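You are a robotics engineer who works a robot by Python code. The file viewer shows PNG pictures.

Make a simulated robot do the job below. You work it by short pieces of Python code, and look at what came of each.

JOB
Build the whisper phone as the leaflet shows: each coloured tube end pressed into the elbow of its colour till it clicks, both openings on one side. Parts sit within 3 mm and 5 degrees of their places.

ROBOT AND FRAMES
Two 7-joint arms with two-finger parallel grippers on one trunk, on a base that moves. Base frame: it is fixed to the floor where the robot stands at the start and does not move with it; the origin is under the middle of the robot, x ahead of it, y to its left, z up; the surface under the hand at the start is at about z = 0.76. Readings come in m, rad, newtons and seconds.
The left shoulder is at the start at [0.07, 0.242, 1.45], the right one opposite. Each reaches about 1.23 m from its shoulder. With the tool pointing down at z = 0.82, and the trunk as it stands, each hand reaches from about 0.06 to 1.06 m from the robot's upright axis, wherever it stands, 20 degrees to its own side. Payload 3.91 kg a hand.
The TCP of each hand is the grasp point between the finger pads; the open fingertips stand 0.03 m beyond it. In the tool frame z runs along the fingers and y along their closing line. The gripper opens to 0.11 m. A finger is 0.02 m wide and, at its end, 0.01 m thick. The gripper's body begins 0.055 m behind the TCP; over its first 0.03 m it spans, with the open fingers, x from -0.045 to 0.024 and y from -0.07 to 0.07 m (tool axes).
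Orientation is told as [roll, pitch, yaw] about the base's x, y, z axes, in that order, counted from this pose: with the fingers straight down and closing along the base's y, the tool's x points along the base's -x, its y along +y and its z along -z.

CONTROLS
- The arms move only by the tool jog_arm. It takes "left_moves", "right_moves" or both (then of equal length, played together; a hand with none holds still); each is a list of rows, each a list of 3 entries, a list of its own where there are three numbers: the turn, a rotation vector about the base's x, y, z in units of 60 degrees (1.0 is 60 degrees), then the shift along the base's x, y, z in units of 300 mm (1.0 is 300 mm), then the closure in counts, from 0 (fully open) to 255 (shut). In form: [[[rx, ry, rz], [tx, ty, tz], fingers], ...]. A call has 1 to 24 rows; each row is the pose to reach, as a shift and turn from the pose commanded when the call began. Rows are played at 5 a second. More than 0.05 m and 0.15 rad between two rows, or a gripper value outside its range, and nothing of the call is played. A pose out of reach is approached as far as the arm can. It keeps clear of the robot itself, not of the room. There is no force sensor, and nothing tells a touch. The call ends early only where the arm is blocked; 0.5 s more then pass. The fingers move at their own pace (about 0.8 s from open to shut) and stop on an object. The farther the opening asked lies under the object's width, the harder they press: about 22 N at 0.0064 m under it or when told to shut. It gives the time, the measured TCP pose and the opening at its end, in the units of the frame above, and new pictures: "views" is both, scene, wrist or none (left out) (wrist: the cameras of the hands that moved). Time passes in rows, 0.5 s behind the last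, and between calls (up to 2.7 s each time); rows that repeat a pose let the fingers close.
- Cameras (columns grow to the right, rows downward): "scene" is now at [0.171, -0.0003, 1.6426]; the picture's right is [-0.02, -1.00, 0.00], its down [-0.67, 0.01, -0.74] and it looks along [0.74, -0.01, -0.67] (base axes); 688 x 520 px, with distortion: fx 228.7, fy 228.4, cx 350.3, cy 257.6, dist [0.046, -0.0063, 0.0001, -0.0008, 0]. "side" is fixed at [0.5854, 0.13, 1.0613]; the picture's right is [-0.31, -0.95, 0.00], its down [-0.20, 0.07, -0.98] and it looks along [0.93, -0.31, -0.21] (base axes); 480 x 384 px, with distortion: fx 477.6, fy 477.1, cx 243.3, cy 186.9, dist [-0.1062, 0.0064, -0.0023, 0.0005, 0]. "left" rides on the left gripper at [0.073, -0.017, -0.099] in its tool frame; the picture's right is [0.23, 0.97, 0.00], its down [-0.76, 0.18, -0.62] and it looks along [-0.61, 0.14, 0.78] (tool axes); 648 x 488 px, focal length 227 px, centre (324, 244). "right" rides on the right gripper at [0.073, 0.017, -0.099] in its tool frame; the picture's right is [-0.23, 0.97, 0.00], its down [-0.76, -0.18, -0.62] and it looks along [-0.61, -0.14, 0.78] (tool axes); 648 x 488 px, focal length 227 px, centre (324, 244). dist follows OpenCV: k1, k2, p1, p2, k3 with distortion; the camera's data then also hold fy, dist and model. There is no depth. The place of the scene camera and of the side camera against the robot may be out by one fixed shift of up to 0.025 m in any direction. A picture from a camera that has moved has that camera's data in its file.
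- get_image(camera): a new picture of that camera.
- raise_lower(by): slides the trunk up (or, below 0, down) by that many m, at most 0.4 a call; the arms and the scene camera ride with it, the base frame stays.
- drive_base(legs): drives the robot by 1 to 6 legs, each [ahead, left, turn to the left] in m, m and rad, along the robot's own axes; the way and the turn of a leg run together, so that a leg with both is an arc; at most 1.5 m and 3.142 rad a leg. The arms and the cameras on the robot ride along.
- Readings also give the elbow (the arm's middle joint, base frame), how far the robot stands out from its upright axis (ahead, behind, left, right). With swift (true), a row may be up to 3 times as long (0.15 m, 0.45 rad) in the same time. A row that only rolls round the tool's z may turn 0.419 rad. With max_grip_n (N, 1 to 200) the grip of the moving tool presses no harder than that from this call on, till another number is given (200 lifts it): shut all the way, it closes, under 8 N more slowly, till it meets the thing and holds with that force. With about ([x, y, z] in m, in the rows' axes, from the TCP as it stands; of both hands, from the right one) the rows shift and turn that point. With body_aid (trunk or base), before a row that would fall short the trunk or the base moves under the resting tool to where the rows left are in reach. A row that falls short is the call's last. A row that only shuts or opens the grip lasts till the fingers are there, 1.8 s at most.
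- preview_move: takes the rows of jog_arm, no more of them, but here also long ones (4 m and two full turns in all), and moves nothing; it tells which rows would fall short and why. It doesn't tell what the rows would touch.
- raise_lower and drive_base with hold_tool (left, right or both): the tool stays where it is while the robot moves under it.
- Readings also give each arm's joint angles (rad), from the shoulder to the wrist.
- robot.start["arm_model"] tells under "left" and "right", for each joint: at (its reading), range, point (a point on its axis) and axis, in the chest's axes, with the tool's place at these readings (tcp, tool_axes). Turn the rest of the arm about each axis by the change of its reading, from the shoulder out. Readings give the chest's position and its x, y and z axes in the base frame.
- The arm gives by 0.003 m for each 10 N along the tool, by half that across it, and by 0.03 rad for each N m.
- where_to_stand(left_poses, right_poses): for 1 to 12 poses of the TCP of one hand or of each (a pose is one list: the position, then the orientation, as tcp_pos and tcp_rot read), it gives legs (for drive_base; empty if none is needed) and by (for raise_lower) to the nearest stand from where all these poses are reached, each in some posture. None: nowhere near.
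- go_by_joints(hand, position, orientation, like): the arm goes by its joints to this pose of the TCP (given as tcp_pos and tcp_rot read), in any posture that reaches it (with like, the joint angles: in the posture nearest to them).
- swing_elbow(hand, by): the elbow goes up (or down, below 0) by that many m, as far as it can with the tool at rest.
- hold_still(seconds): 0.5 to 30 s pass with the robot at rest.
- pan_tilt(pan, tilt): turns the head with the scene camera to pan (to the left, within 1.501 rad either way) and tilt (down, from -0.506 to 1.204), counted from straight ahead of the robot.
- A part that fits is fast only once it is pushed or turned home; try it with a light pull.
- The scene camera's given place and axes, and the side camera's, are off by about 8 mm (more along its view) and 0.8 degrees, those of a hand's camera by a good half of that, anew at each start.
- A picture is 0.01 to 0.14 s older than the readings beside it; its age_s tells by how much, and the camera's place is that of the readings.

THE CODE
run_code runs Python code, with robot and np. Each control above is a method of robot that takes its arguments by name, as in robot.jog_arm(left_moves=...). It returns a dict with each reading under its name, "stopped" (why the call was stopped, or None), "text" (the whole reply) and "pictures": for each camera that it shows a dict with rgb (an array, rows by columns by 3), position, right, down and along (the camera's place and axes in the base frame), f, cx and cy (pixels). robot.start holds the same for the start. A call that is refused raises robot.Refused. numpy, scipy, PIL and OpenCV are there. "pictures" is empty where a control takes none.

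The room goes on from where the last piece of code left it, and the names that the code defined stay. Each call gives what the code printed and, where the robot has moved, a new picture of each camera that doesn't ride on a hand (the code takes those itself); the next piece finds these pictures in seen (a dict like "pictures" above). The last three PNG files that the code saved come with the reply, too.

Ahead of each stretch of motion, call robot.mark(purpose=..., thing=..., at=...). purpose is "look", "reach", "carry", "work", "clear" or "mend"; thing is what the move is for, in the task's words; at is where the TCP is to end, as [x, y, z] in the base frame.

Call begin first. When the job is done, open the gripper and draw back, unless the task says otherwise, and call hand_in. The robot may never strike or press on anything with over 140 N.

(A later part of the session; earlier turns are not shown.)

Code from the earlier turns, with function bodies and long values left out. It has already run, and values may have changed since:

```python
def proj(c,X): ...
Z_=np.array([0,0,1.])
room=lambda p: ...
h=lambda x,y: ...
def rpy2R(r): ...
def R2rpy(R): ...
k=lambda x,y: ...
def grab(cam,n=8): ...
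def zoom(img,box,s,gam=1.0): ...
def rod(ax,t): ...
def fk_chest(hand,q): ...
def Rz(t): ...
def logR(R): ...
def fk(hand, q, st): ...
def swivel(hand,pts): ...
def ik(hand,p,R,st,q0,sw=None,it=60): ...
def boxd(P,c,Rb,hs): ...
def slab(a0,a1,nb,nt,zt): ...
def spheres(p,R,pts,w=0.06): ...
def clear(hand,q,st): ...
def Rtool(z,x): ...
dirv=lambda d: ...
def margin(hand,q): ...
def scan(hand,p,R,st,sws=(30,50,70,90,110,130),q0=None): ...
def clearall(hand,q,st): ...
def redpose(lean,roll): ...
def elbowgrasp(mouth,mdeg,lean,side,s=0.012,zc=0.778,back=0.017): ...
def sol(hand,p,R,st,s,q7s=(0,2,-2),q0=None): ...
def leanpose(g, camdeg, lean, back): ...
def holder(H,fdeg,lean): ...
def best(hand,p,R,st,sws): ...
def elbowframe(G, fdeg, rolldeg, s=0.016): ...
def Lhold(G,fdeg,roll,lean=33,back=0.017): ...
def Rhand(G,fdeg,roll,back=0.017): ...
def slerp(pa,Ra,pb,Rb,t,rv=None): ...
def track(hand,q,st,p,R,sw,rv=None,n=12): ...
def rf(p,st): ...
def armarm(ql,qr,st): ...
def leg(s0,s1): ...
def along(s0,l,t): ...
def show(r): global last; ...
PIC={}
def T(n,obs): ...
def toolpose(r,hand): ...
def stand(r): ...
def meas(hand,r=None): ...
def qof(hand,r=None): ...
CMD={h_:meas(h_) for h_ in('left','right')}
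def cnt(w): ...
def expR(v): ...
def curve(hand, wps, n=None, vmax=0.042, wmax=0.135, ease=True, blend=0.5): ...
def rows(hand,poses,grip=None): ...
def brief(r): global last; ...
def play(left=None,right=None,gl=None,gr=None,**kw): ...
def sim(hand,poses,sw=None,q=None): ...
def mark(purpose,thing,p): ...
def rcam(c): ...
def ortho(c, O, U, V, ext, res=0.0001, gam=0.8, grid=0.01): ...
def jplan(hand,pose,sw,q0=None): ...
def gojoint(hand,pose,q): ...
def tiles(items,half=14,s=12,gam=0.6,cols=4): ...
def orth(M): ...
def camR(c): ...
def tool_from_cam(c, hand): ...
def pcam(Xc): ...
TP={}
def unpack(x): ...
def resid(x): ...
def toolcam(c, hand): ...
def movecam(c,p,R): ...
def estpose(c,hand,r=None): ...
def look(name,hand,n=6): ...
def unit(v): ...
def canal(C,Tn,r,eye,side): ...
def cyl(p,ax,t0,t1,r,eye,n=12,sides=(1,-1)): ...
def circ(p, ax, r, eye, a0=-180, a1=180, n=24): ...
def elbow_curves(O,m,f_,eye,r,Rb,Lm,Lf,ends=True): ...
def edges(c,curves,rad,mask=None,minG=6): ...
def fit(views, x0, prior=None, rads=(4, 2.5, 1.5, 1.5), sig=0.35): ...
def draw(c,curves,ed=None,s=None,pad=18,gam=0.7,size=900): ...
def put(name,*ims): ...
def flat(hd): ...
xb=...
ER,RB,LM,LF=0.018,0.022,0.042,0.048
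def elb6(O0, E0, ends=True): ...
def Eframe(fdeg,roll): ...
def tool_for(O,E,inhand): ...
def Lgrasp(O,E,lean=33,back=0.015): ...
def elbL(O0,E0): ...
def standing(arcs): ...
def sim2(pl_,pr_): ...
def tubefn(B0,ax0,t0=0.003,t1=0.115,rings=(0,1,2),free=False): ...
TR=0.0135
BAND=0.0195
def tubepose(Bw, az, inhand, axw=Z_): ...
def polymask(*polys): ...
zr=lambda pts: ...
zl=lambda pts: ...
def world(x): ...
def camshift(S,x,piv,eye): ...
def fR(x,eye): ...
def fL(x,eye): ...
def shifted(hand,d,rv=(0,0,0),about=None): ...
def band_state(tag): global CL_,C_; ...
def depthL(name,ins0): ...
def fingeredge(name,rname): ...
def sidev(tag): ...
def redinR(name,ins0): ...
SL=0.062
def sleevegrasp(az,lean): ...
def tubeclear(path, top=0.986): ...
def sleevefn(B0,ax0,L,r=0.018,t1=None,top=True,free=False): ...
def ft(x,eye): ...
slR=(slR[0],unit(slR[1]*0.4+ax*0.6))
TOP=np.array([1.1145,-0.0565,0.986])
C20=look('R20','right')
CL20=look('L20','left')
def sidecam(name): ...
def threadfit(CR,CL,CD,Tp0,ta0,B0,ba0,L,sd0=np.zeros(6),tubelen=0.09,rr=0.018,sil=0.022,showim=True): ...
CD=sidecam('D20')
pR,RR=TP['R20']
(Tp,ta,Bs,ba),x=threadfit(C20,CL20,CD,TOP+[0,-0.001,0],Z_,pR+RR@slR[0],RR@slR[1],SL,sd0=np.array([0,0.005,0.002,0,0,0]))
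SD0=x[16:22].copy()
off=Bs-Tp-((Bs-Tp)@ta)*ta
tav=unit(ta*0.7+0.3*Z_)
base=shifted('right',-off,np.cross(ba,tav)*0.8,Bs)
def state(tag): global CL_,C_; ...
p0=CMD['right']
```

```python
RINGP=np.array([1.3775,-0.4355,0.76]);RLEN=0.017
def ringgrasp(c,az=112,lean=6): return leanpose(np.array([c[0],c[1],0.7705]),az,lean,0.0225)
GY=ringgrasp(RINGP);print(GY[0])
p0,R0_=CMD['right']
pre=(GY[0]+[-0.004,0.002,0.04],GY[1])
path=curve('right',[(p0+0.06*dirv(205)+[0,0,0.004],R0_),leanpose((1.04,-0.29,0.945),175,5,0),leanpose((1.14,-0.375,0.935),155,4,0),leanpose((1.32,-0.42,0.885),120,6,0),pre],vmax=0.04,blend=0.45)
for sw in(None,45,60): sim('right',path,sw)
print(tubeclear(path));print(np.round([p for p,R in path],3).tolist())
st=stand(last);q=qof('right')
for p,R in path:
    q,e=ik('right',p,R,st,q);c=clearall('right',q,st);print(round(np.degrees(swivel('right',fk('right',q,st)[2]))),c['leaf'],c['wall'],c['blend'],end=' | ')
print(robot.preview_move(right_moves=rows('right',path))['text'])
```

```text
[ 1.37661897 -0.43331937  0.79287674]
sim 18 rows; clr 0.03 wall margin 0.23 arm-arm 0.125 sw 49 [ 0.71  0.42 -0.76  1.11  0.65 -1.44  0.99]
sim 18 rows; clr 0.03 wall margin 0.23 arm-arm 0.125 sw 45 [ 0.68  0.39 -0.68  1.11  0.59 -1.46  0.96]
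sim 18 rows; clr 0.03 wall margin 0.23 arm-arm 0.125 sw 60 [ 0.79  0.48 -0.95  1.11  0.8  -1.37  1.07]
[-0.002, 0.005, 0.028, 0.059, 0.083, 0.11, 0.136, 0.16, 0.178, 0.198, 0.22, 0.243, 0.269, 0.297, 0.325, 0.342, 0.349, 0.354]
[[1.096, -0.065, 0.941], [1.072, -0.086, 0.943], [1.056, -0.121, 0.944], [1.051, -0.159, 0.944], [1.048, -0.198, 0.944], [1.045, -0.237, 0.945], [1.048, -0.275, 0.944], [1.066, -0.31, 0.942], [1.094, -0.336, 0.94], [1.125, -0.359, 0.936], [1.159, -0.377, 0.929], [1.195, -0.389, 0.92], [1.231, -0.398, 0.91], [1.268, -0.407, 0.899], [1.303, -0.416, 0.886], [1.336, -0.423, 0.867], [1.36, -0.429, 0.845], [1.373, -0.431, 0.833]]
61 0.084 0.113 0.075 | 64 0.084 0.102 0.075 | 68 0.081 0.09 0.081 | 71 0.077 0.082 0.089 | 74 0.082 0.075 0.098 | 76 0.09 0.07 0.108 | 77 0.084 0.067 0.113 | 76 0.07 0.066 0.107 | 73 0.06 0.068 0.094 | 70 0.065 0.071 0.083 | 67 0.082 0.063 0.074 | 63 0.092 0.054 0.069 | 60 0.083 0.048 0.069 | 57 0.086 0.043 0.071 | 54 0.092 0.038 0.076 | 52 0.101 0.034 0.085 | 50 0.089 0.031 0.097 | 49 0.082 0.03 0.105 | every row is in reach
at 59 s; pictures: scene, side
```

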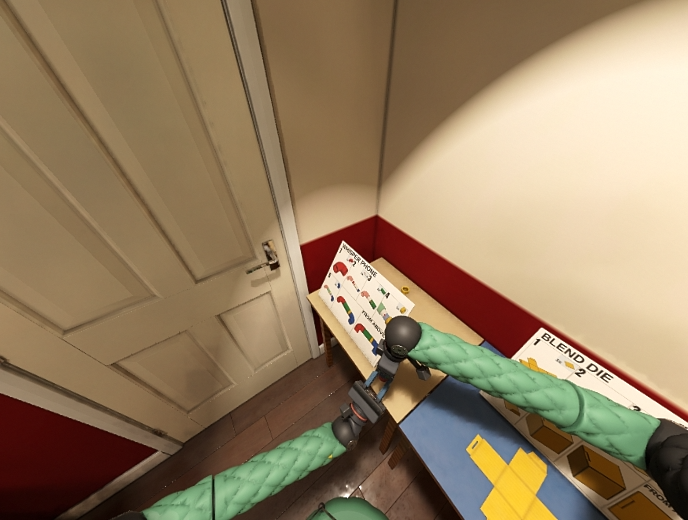

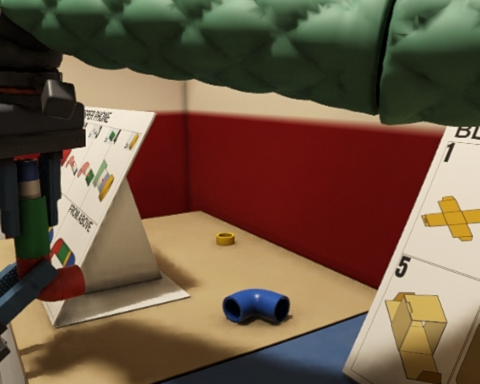

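```python
path=curve('right',[(p0+0.03*dirv(205)+[0,0,0.018],R0_),(p0+0.075*dirv(208)+[0,0,0.022],R0_),leanpose((1.04,-0.29,0.95),175,5,0),leanpose((1.14,-0.375,0.935),155,4,0),leanpose((1.32,-0.42,0.885),120,6,0),pre],vmax=0.04,blend=0.35)
sim('right',path);print(tubeclear(path)[:5])
mark('reach','yellow ring',GY[0])
play(right=[CMD['right']]+path,gr=cnt(0.058))
C23=look('R23','right');CL23=look('L23','left');PIC['D23']=grab('side',8)
put('o.png',zoom(C23['f32'],(230,80,430,300),4,0.7),zoom(CL23['f32'],(280,0,430,290),3,0.7))
```

```text
sim 18 rows; clr 0.03 wall margin 0.19 arm-arm 0.131 sw 50 [ 0.71  0.42 -0.76  1.11  0.65 -1.44  0.99]
[0.006, 0.019, 0.04, 0.062, 0.085]
t 63.7 stopped: None stand [ 0.788  0.312 -0.598  1.45 ]
  left [ 1.1123 -0.0445  0.8597] err [-0.3 -1.3 -0.5] [ 0.05 -0.04  0.04] w 0.0353 q [ 0.126  0.396 -1.194  1.583 -2.534 -0.93  -0.4  ] sw 33 clr 0.026 table
  right [ 1.374  -0.4288  0.8326] err [ 1.4  2.5 -0.3] [ 0.08  0.22 -0.09] w 0.0581 q [ 0.705  0.431 -0.759  1.143  0.653 -1.452  1.007] sw 50 clr 0.033 wall
["right joints allow a turn about the tool's z of: [2.618, -4.189]"]
at 64 s; pictures: scene, side, o.png
```

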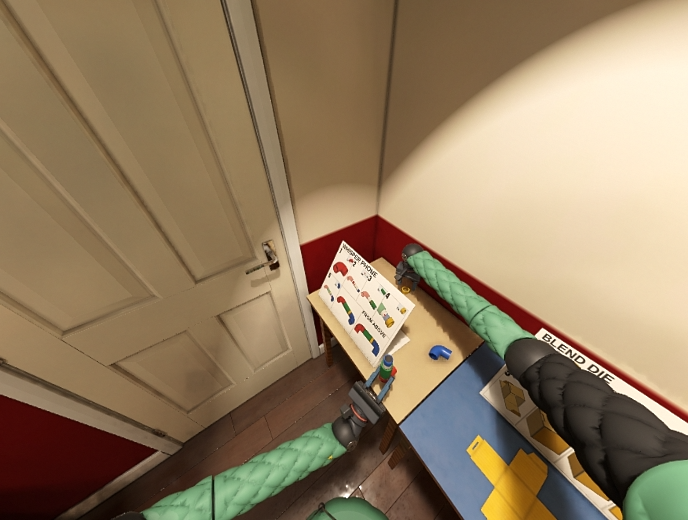

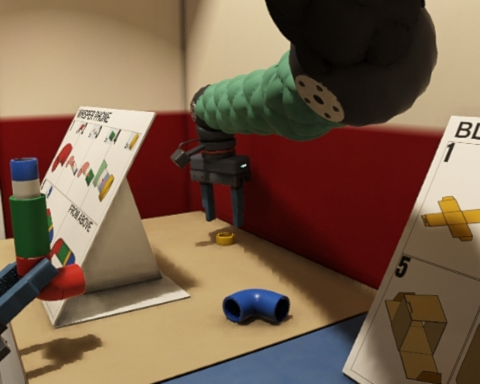

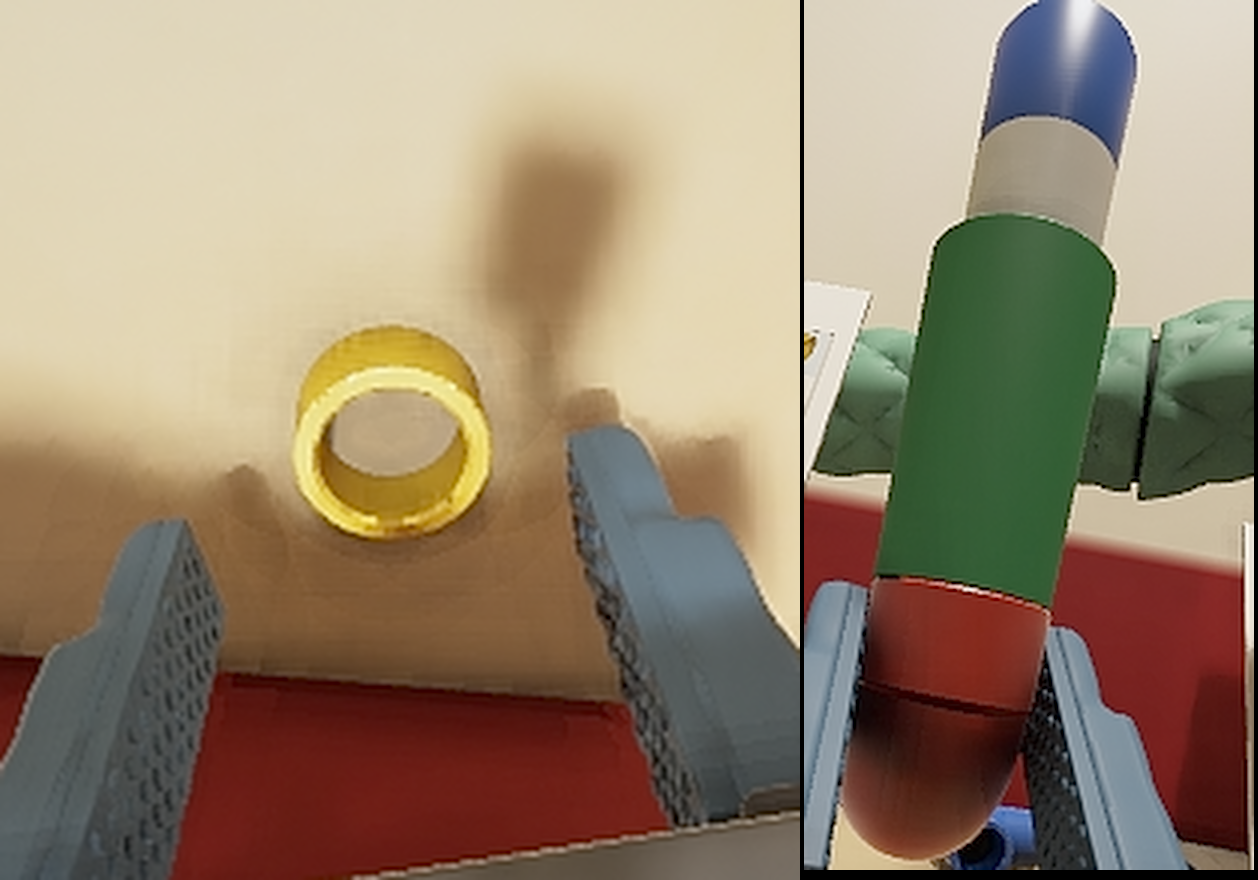

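```python
def fr_(x,eye):
    p=np.array([x[0],x[1],0.76]);return circ(p,Z_,x[2],eye,-70,70,18)+circ(p+x[3]*Z_,Z_,x[2],eye,-170,170,40)
x,ED=fit([(C23,fr_,None)],[1.3775,-0.4355,0.018,0.017],prior=[.004,.004,.0005,.003],rads=(4,2.5,1.5))
RINGP=np.array([x[0],x[1],0.76]);RLEN=x[3]
GY=ringgrasp(RINGP);d=CMD['right'][0]-TP['R23'][0];print(d);GYc=(GY[0]+d*[0.8,0.8,0],GY[1])
path=curve('right',[(GYc[0]+[0,0,0.018],GYc[1]),GYc],vmax=0.014,blend=0.3);sim('right',path)
im0=draw(C23,fr_(x,C23['position']),ED[0],size=600)
play(right=path+[path[-1]],gr=[cnt(0.056)]*len(path)+[255])
C24=look('R24','right');put('o.png',im0,zoom(C24['f32'],(250,130,410,290),5,0.7))
```

```text
fit n 62 rms px 0.13 x(mm) [1376.98 -434.77   18.04   16.07] sd [0.06 0.13 0.06 0.23]
[-0.00056119 -0.00246931  0.00030612]
sim 5 rows; clr 0.026 wall margin 0.58 arm-arm 0.318 sw 50 [ 0.7   0.39 -0.77  1.01  0.64 -1.36  0.96]
t 66.3 stopped: None stand [ 0.787  0.312 -0.598  1.45 ]
  left [ 1.1126 -0.0445  0.8595] err [-0.1 -1.3 -0.7] [ 0.05 -0.04  0.04] w 0.0353 q [ 0.126  0.396 -1.194  1.583 -2.534 -0.93  -0.398] sw 33 clr 0.026 table
  right [ 1.3766 -0.4349  0.7913] err [ 1.  -0.4 -1.6] [ 0.14 -0.25 -0.16] w 0.0342 q [ 0.709  0.407 -0.782  1.045  0.656 -1.37   0.981] sw 50 clr 0.026 wall
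["right joints allow a turn about the tool's z of: [2.618, -4.189]"]
at 66 s; pictures: scene, side, o.png
```

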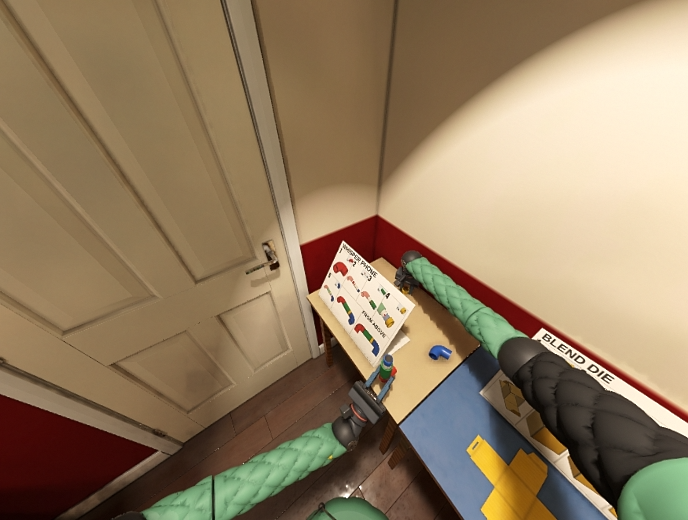

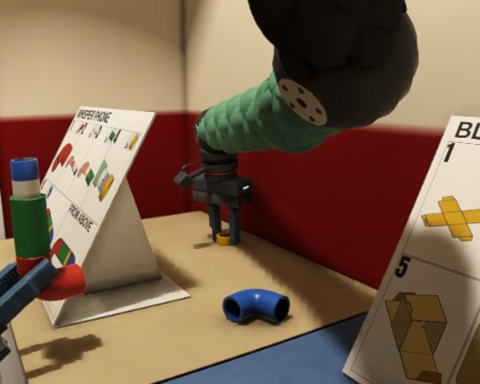

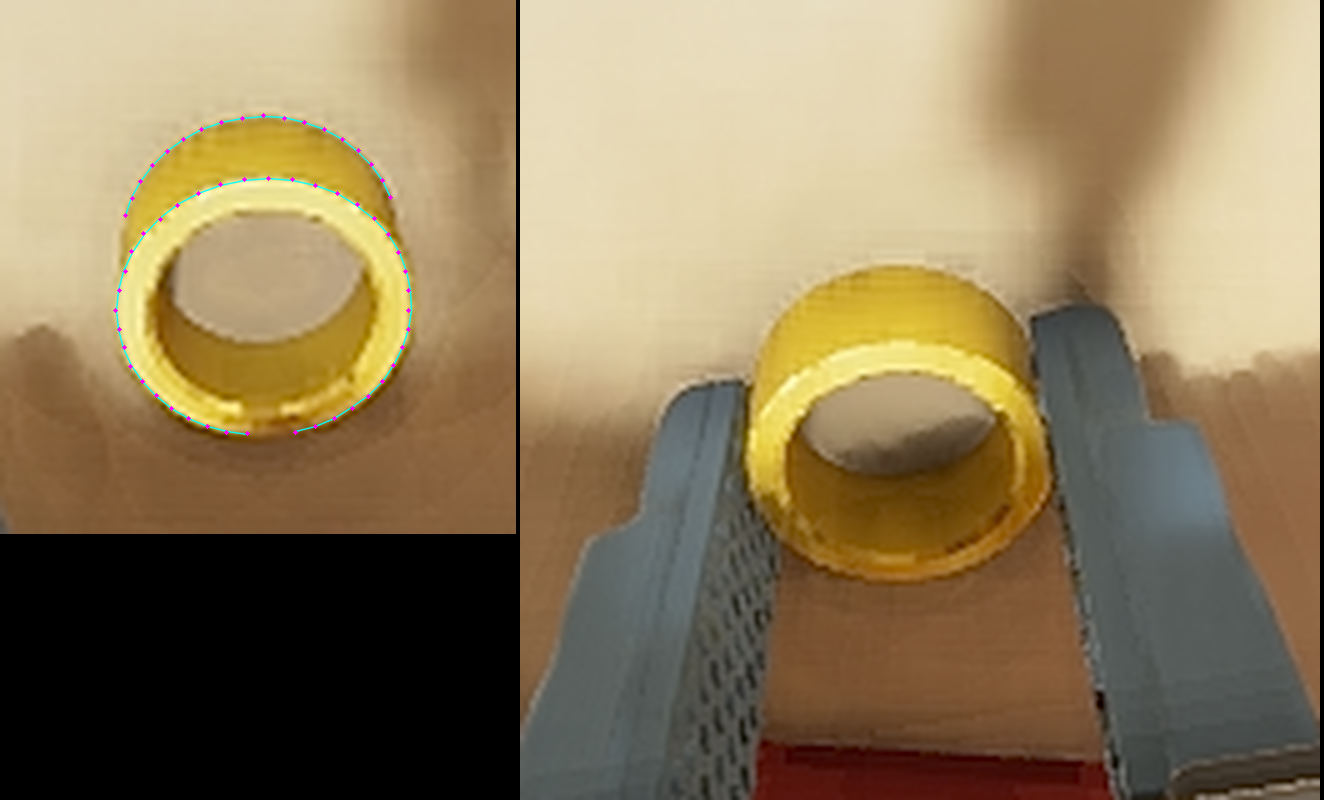

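```python
RLEN=0.016
T24=toolcam(PIC['R24'],'right');p,R=TP['R24']
def ringfn(B0,ax0):
    e1=unit(np.cross(ax0,[0,1.,0.01]));e2=np.cross(ax0,e1)
    def fn(x,eye):
        B,ax=fn.pose(x);return circ(B,ax,ER,eye,-65,65,18)+circ(B+RLEN*ax,ax,ER,eye,-60,60,16)+circ(B+RLEN*ax,ax,ER,eye,120,240,16)
    fn.pose=lambda x:(B0+x[:3],unit(ax0+x[3]*e1+x[4]*e2));return fn
fn=ringfn(R.T@(RINGP-p),R.T@Z_);x,ED=fit([(T24,fn,None)],np.zeros(5),prior=[.002,.002,.001,.01,.01]);ringR=fn.pose(x);print(ringR)
put('o.png',draw(T24,fn(x,T24['position']),ED[0],size=600))
TOP=Tp.copy();AZ=190
HY=tubepose(TOP+0.006*tav,AZ,ringR,tav)
rp=lambda B,az:tubepose(np.array(B,float),az,ringR)
path=curve('right',[rp(RINGP+[-0.004,0.004,0.045],112),rp((1.30,-0.405,0.87),122),rp((1.13,-0.365,0.94),152),rp((1.06,-0.26,0.99),175),rp(TOP+[-0.02,-0.045,0.024],AZ),HY],vmax=0.042,blend=0.4)
for sw in(None,50,65): sim('right',path,sw)
print(tubeclear(path)[-6:]);print([np.round(p+R@ringR[0]-TOP,3).tolist() for p,R in path][-6:])
print(robot.preview_move(right_moves=rows('right',path))['text'])
```

```text
fit n 55 rms px 0.18 x(mm) [-0.64 -0.14  0.24 -1.09  4.89] sd [0.16 0.09 0.25 4.2  5.61]
(array([2.37286236e-03, 4.42859128e-05, 3.14727055e-02]), array([-0.10475688, -0.001341  , -0.99449696]))
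sim 18 rows; clr 0.028 wall margin 0.16 arm-arm 0.189 sw 58 [ 0.49  0.75 -0.99  2.35  0.8  -1.76  0.47]
sim 18 rows; clr 0.028 wall margin 0.14 arm-arm 0.189 sw 50 [ 0.37  0.68 -0.85  2.35  0.74 -1.85  0.38]
sim 18 rows; clr 0.028 wall margin 0.16 arm-arm 0.189 sw 65 [ 0.63  0.81 -1.15  2.35  0.85 -1.67  0.56]
[0.107, 0.068, 0.032, 0.007, 0.005, 0.015]
[[-0.045, -0.164, 0.01], [-0.037, -0.125, 0.015], [-0.029, -0.086, 0.019], [-0.018, -0.047, 0.018], [-0.007, -0.015, 0.012], [-0.0, 0.0, 0.006]]
every row is in reach
at 66 s; pictures: scene, side, o.png
```

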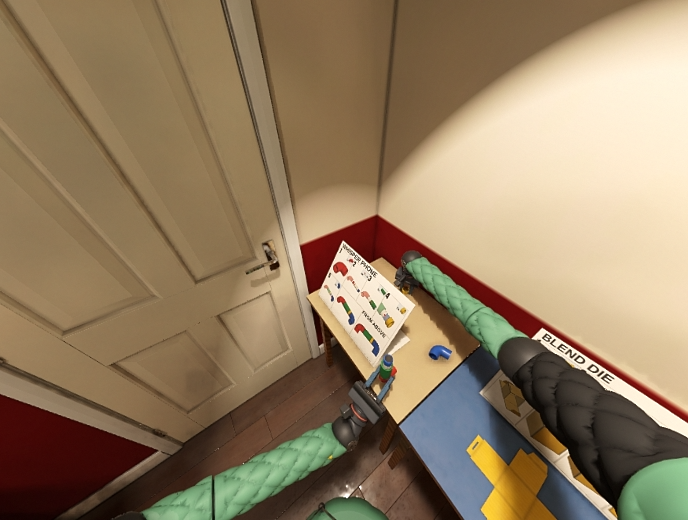

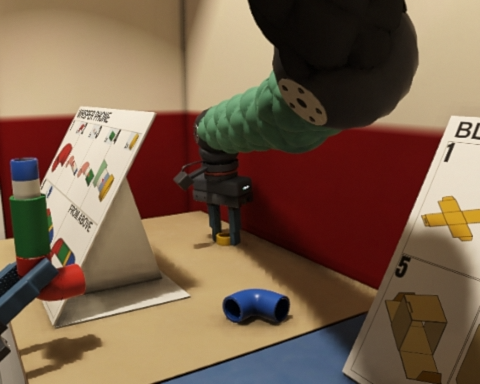

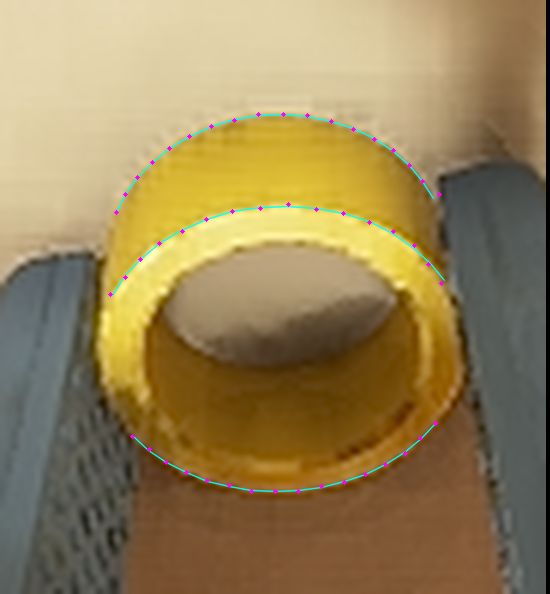

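```python
path=curve('right',[rp(RINGP+[-0.004,0.004,0.045],112),rp((1.30,-0.405,0.87),122),rp((1.13,-0.365,0.94),152),rp((1.06,-0.26,0.995),175),rp(TOP+[-0.014,-0.03,0.028],AZ),HY],vmax=0.04,blend=0.35)
print([np.round(p+R@ringR[0]-TOP,3).tolist() for p,R in path][-4:]);sim('right',path)
mark('carry','yellow ring (onto the tube)',HY[0])
play(right=path)
C25=look('R25','right');CL25=look('L25','left');PIC['D25']=grab('side',8)
T25=toolcam(PIC['R25'],'right');fn=ringfn(*ringR);x,ED=fit([(T25,fn,None)],np.zeros(5),prior=[.001,.001,.001,.01,.01]);ringR=fn.pose(x)
pR,RR=TP['R25']
(Tp,ta,Bs,ba),x=threadfit(C25,CL25,sidecam('D25'),TOP,tav,pR+RR@ringR[0],RR@ringR[1],RLEN,sd0=SD0,tubelen=0.032,sil=0)
put('o2.png',zoom(C25['f32'],(240,60,400,290),4,0.6),zoom(CL25['f32'],(300,0,430,230),4,0.6),zoom(PIC['D25']['f32'],(0,80,80,230),6,0.6))
```

```text
[[-0.025, -0.08, 0.023], [-0.016, -0.043, 0.023], [-0.006, -0.013, 0.016], [-0.0, 0.0, 0.006]]
sim 19 rows; clr 0.028 wall margin 0.15 arm-arm 0.189 sw 58 [ 0.49  0.75 -0.99  2.35  0.8  -1.76  0.47]
t 70.7 stopped: None stand [ 0.785  0.312 -0.597  1.451]
  left [ 1.1123 -0.0446  0.8597] err [-0.4 -1.5 -0.5] [ 0.11 -0.06  0.16] w 0.0353 q [ 0.127  0.394 -1.194  1.578 -2.534 -0.932 -0.394] sw 33 clr 0.026 table
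  right [ 1.1105 -0.0559  1.023 ] err [-2.3  0.2  1. ] [ 0.08 -0.08 -0.07] w 0.0342 q [ 0.487  0.754 -0.983  2.363  0.794 -1.768  0.478] sw 58 clr 0.073 blend
["right joints allow a turn about the tool's z of: [2.793, -3.84]"]
fit n 55 rms px 0.35 x(mm) [ 1.0e-02 -0.0e+00  1.6e-01 -1.3e+01  2.5e+00] sd [0.18 0.1  0.27 5.16 6.66]
fit n 246 rms px 0.27 x(mm) [-1.160e+00 -8.500e-01  1.610e+00 -1.260e+00 -4.840e+00 -1.000e-01
 -1.000e-02  1.200e-01 -1.860e+00  7.500e-01  1.800e+00 -2.290e+00
 -2.000e-02 -2.710e+00  6.000e-01 -1.200e-01  1.097e+01  4.460e+00
  1.700e+00  2.796e+01  1.900e+00  8.000e-02] sd [ 0.17  0.13  0.27  4.66  5.3   0.16  0.07  0.21  3.8   3.88  0.15  0.33
  0.32  3.6   2.97  4.    2.1   0.26  0.41  6.89  8.18 14.99]
top [ 1.1127 -0.057   0.9861] ta [-0.0058  0.0013  1.    ] B [ 1.1111 -0.0561  0.9911] ba [0.0057 0.0057 1.    ] gap 5.0 offset [-1.54  0.91 -0.01]
at 71 s; pictures: scene, side, o2.png
```

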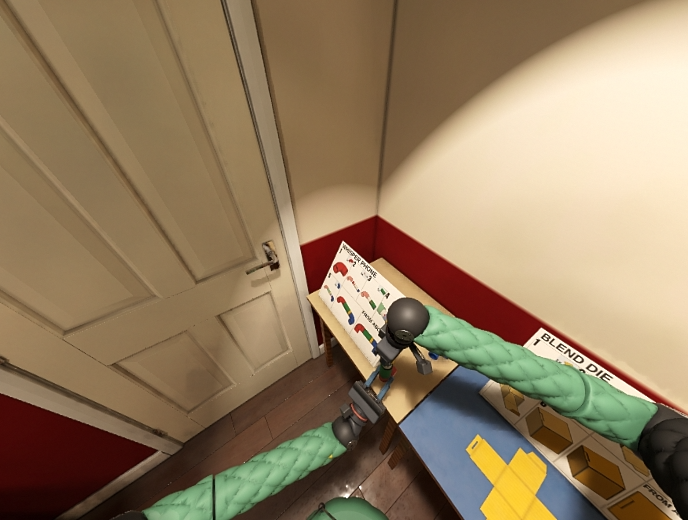

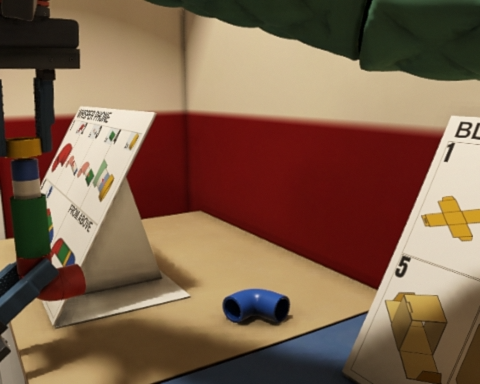

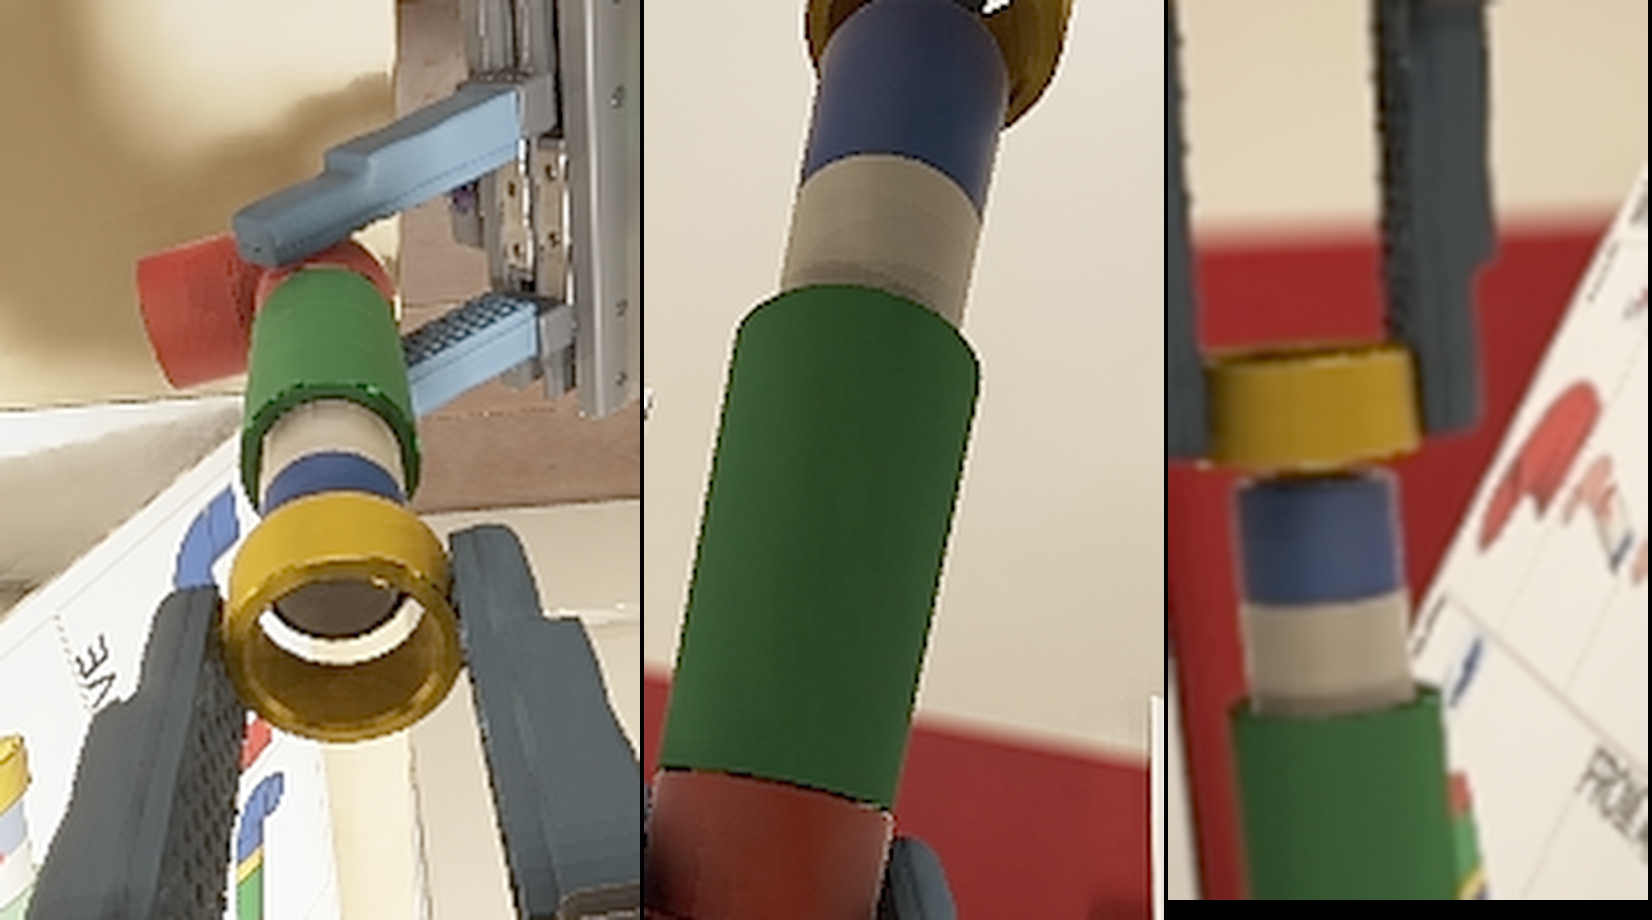

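View /workdir/runs/start0/o.png

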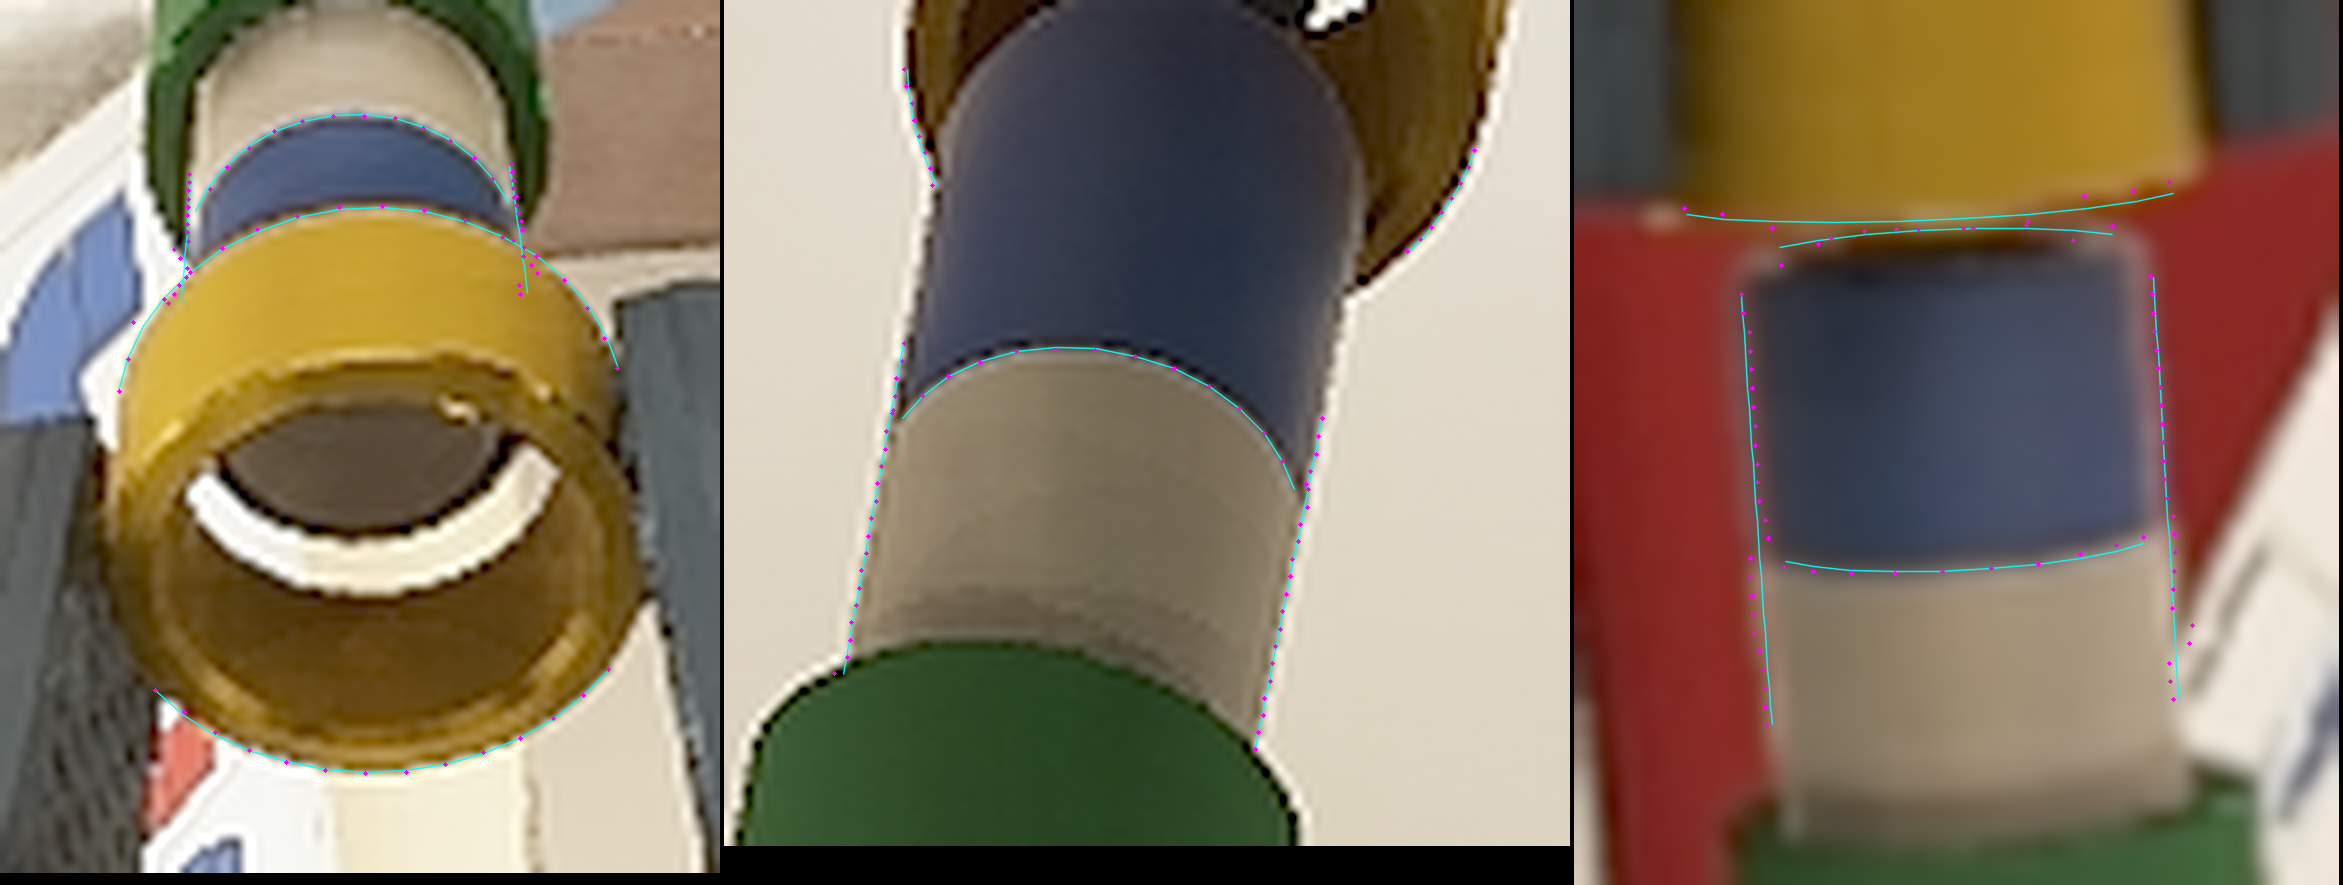

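```python
base=shifted('right',[0.0015,-0.0006,0],np.cross(ba,tav)*0.4,Bs)
mark('work','yellow ring (slide it down to the sleeve)',base[0]-0.044*tav)
play(right=[(base[0]-d*tav,base[1]) for d in(0.001,0.004,0.007,0.010,0.013)])
state('26');print(sidev('25'),sidev('26'))
```

```text
t 72.1 stopped: None stand [ 0.785  0.312 -0.598  1.451]
  left [ 1.1125 -0.0446  0.8596] err [-0.2 -1.4 -0.6] [-0.01 -0.05  0.09] w 0.0353 q [ 0.127  0.394 -1.194  1.578 -2.534 -0.932 -0.394] sw 33 clr 0.026 table
  right [ 1.1151 -0.055   1.0104] err [0.9 1.7 1.4] [0.09 0.16 0.04] w 0.0342 q [ 0.48   0.75  -0.993  2.344  0.777 -1.751  0.468] sw 57 clr 0.074 blend
["right joints allow a turn about the tool's z of: [2.793, -3.84]"]
[180.15 299.38] [180.02 299.36]
at 72 s; pictures: scene, side, o.png
```

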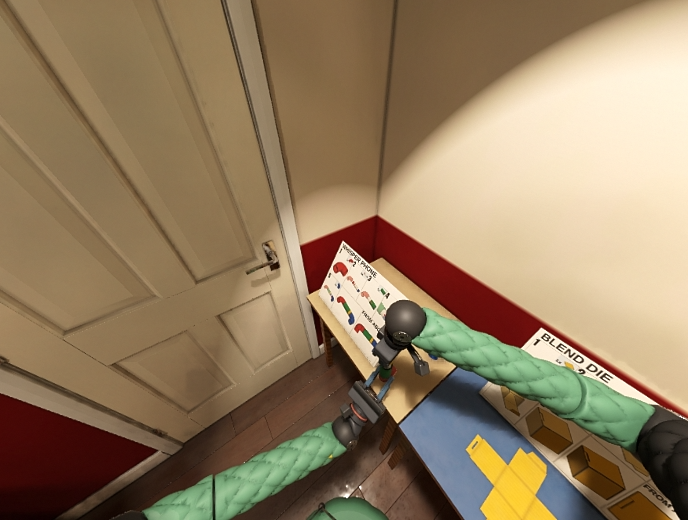

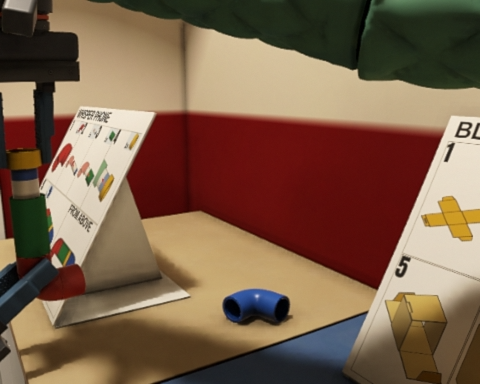

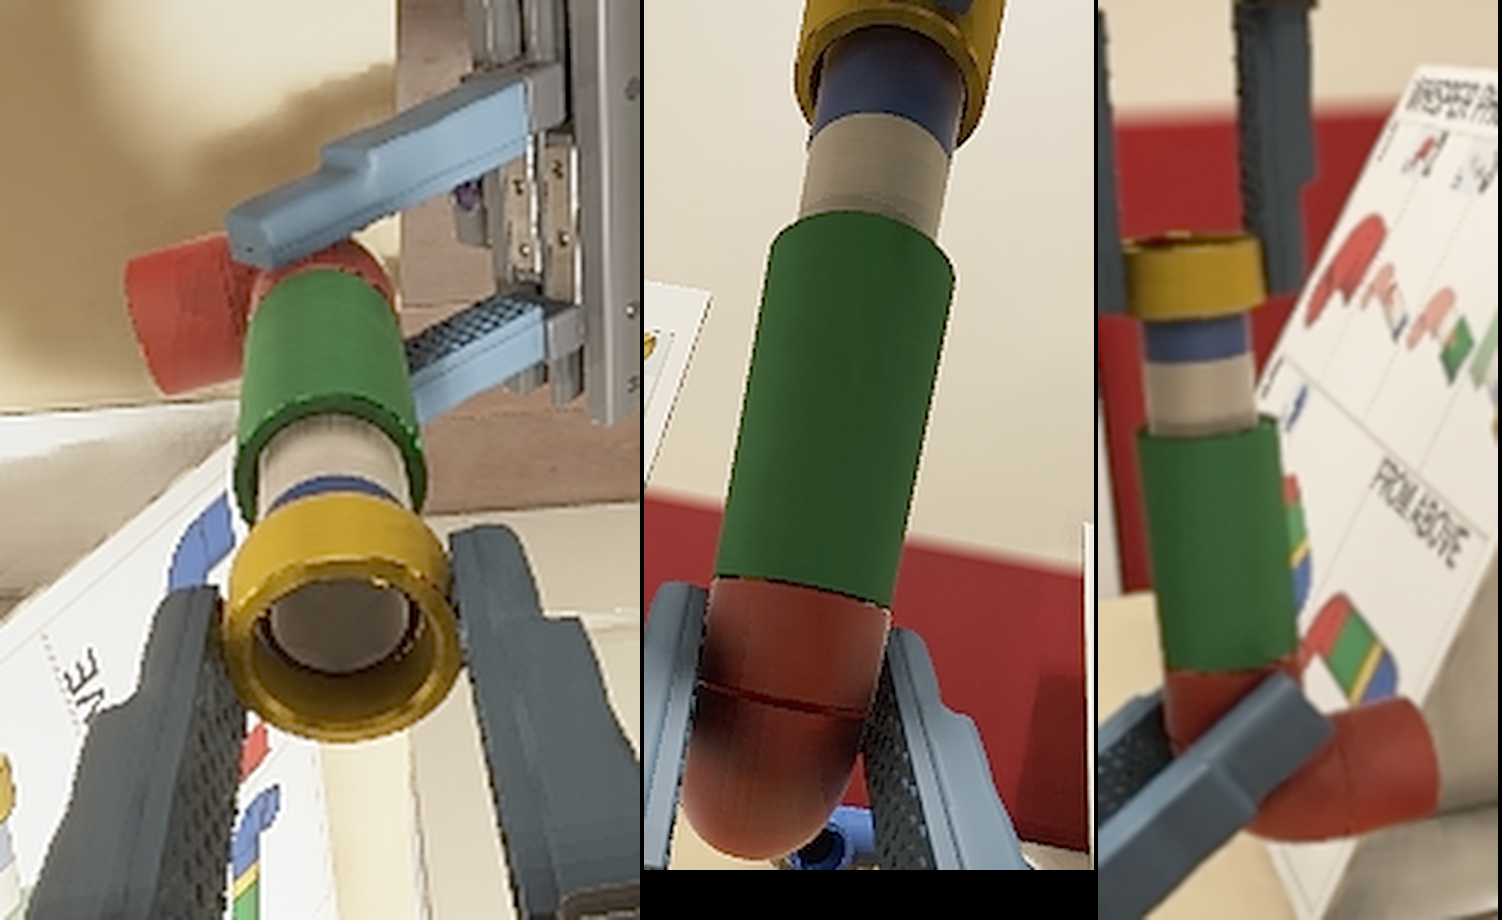

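```python
p0=CMD['right']
play(right=[(p0[0]-d*tav,p0[1]) for d in(0.005,0.013,0.021,0.026,0.029,0.032)])
state('27');print(sidev('26'),sidev('27'))
```

```text
t 73.6 stopped: None stand [ 0.785  0.312 -0.598  1.451]
  left [ 1.1127 -0.0451  0.8598] err [ 0.  -1.9 -0.4] [0.27 0.   0.04] w 0.0353 q [ 0.127  0.394 -1.194  1.576 -2.532 -0.929 -0.394] sw 33 clr 0.025 table
  right [ 1.1143 -0.0572  0.9792] err [-0.  -0.2  2.2] [ 0.21  0.18 -0.12] w 0.0342 q [ 0.449  0.756 -1.012  2.306  0.737 -1.695  0.445] sw 58 clr 0.076 blend
["right joints allow a turn about the tool's z of: [2.967, -4.189]"]
[180.02 299.36] [181.15 300.35]
at 74 s; pictures: scene, side, o.png
```

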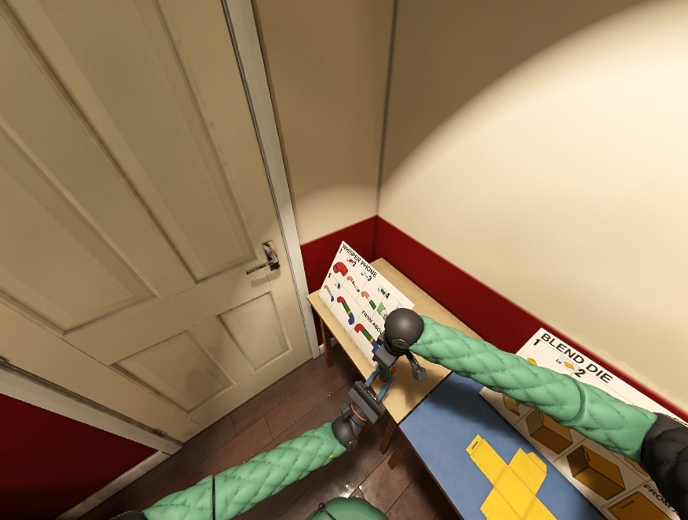

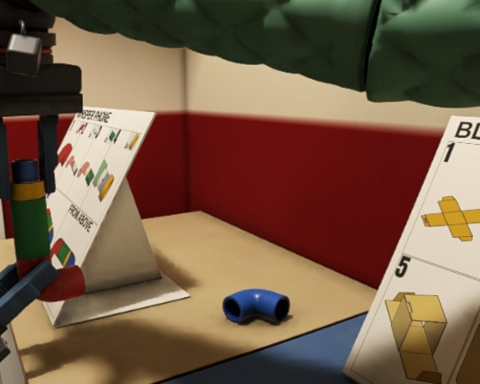

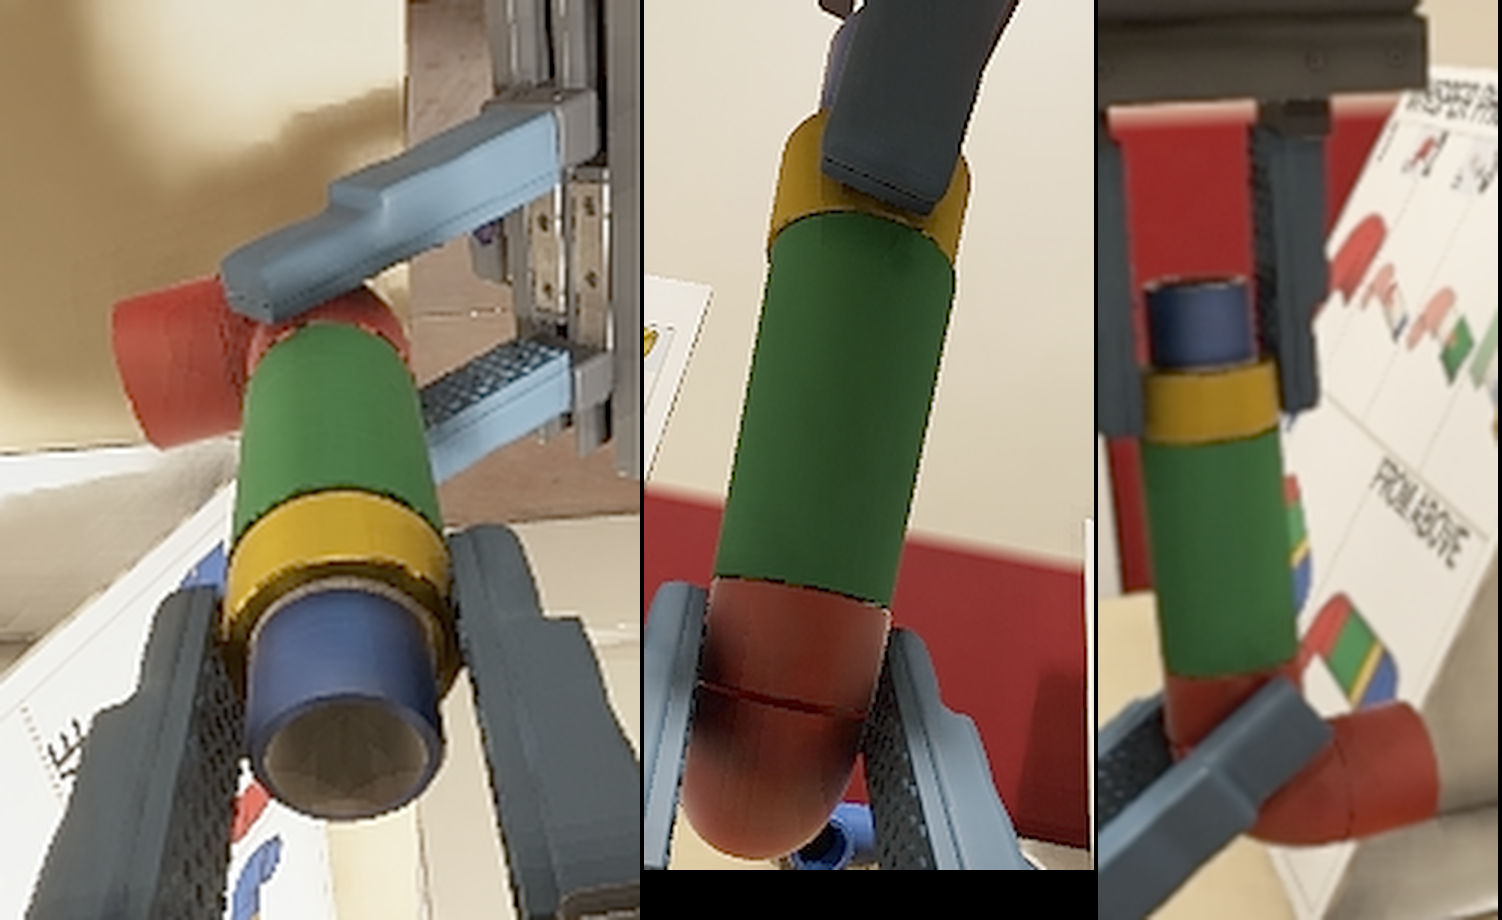

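```python
Ob=np.array([xb[0],xb[1],0.778]);mb=np.degrees(xb[2])
GB=leanpose(Ob+0.032*dirv(mb),mb,0,0.017);preB=(GB[0]+[0,0,0.05],GB[1])
p0,R0_=CMD['right']
path=curve('right',[(p0+0.025*dirv(190)+[0,0,0.012],R0_),(p0+0.07*dirv(198)+[0,0,0.012],R0_),leanpose((1.05,-0.22,0.93),140,2,0),leanpose((1.08,-0.29,0.875),112,0,0),preB],vmax=0.036,blend=0.35)
q=sim('right',path);print(tubeclear(path))
sv=CMD['right'];CMD['right']=preB;q=sim('right',curve('right',[GB]),q=q)
CMD['right']=GB
blueR=(GB[1].T@(Ob-GB[0]),GB[1].T@np.c_[dirv(mb),dirv(mb+90),Z_])
def Eblue(fdeg,m): 
    f_=unit(dirv(fdeg)-m*(dirv(fdeg)@m));return np.c_[m,f_,np.cross(m,f_)]
def bluepose(mouth,E): return tool_for(mouth-LM*E[:,0],E,blueR)
HB=bluepose(Tp+0.007*tav,Eblue(-80,-tav));print(HB)
def between(a,b,t,p): return np.array(p,float),slerp(*a,*b,t)[1]
p2=curve('right',[(GB[0]+[0,0,0.04],GB[1]),between(GB,HB,0.45,(1.06,-0.25,0.96)),between(GB,HB,0.9,HB[0]+[-0.02,-0.05,0.03]),HB],vmax=0.04,blend=0.4)
CMD['right']=sv
st=stand(last)
for p,R in p2:
    q,e=ik('right',p,R,st,q);print(np.round(p,3),round(e,4),np.round(q,2),round(np.degrees(swivel('right',fk('right',q,st)[2]))),np.round(clear('right',q,st)[0],3),clear('right',q,st)[1],armarm(qof('left'),q,st))
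```

```text
sim 14 rows; clr 0.041 leaf margin 0.14 arm-arm 0.156 sw 63 [ 0.22  0.82 -0.66  1.88  0.78 -1.53  1.34]
[0.014, 0.022, 0.038, 0.036, 0.041, 0.047, 0.064, 0.079, 0.084, 0.092, 0.106, 0.125, 0.141, 0.141]
sim 3 rows; clr 0.063 leaf margin 0.5 arm-arm 0.184 sw 63 [ 0.21  0.78 -0.69  1.8   0.74 -1.46  1.31]
(array([ 1.09586222, -0.05984861,  1.00300907]), array([[ 0.00457342, -0.17362103,  0.98480192],
       [-0.00611673,  0.98478894,  0.17364715],
       [-0.99997083, -0.00681793,  0.00344186]]))
[ 1.087 -0.294  0.812] 0.0 [ 0.21  0.8  -0.68  1.83  0.75 -1.48  1.32] 63 0.065 leaf 0.191
[ 1.084 -0.29   0.842] 0.0 [ 0.2   0.83 -0.67  1.91  0.73 -1.46  1.32] 64 0.069 leaf 0.197
[ 1.081 -0.284  0.863] 0.0 [ 0.17  0.88 -0.66  1.99  0.68 -1.39  1.3 ] 66 0.061 leaf 0.199
[ 1.077 -0.278  0.881] 0.0 [ 0.13  0.92 -0.65  2.05  0.62 -1.3   1.28] 68 0.058 leaf 0.2
[ 1.073 -0.272  0.898] 0.0 [ 0.09  0.96 -0.64  2.11  0.56 -1.21  1.26] 70 0.061 leaf 0.203
[ 1.069 -0.266  0.916] 0.0 [ 0.05  1.   -0.63  2.16  0.49 -1.11  1.25] 72 0.071 leaf 0.207
[ 1.066 -0.259  0.933] 0.0 [ 0.01  1.03 -0.61  2.21  0.41 -1.01  1.24] 75 0.084 leaf 0.213
[ 1.063 -0.252  0.95 ] 0.0 [-0.04  1.07 -0.6   2.25  0.33 -0.91  1.23] 77 0.098 leaf 0.217
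[ 1.062 -0.239  0.964] 0.0 [-0.09  1.08 -0.58  2.28  0.23 -0.82  1.23] 78 0.111 leaf 0.216
[ 1.063 -0.221  0.975] 0.0 [-0.14  1.08 -0.56  2.3   0.11 -0.73  1.23] 78 0.124 leaf 0.209
[ 1.065 -0.202  0.985] 0.0 [-0.18  1.06 -0.55  2.32 -0.01 -0.65  1.23] 77 0.137 leaf 0.2
[ 1.068 -0.182  0.995] 0.0 [-0.23  1.03 -0.52  2.33 -0.13 -0.56  1.22] 76 0.15 leaf 0.191
[ 1.07  -0.162  1.006] 0.0 [-0.28  1.   -0.5   2.34 -0.23 -0.46  1.2 ] 74 0.151 leaf 0.183
[ 1.072 -0.143  1.016] 0.0 [-0.31  0.96 -0.47  2.34 -0.34 -0.36  1.18] 71 0.152 leaf 0.174
[ 1.075 -0.122  1.024] 0.0 [-0.35  0.92 -0.45  2.34 -0.43 -0.25  1.15] 67 0.152 leaf 0.164
[ 1.082 -0.098  1.022] 0.0 [-0.37  0.84 -0.44  2.31 -0.52 -0.13  1.11] 62 0.149 leaf 0.142
[ 1.09  -0.074  1.011] 0.0 [-0.38  0.76 -0.44  2.27 -0.59 -0.01  1.06] 55 0.143 table 0.114
[ 1.096 -0.06   1.003] 0.0 [-0.38  0.71 -0.45  2.24 -0.63  0.06  1.02] 51 0.131 table 0.097
at 74 s; pictures: none, as the robot has not moved
```

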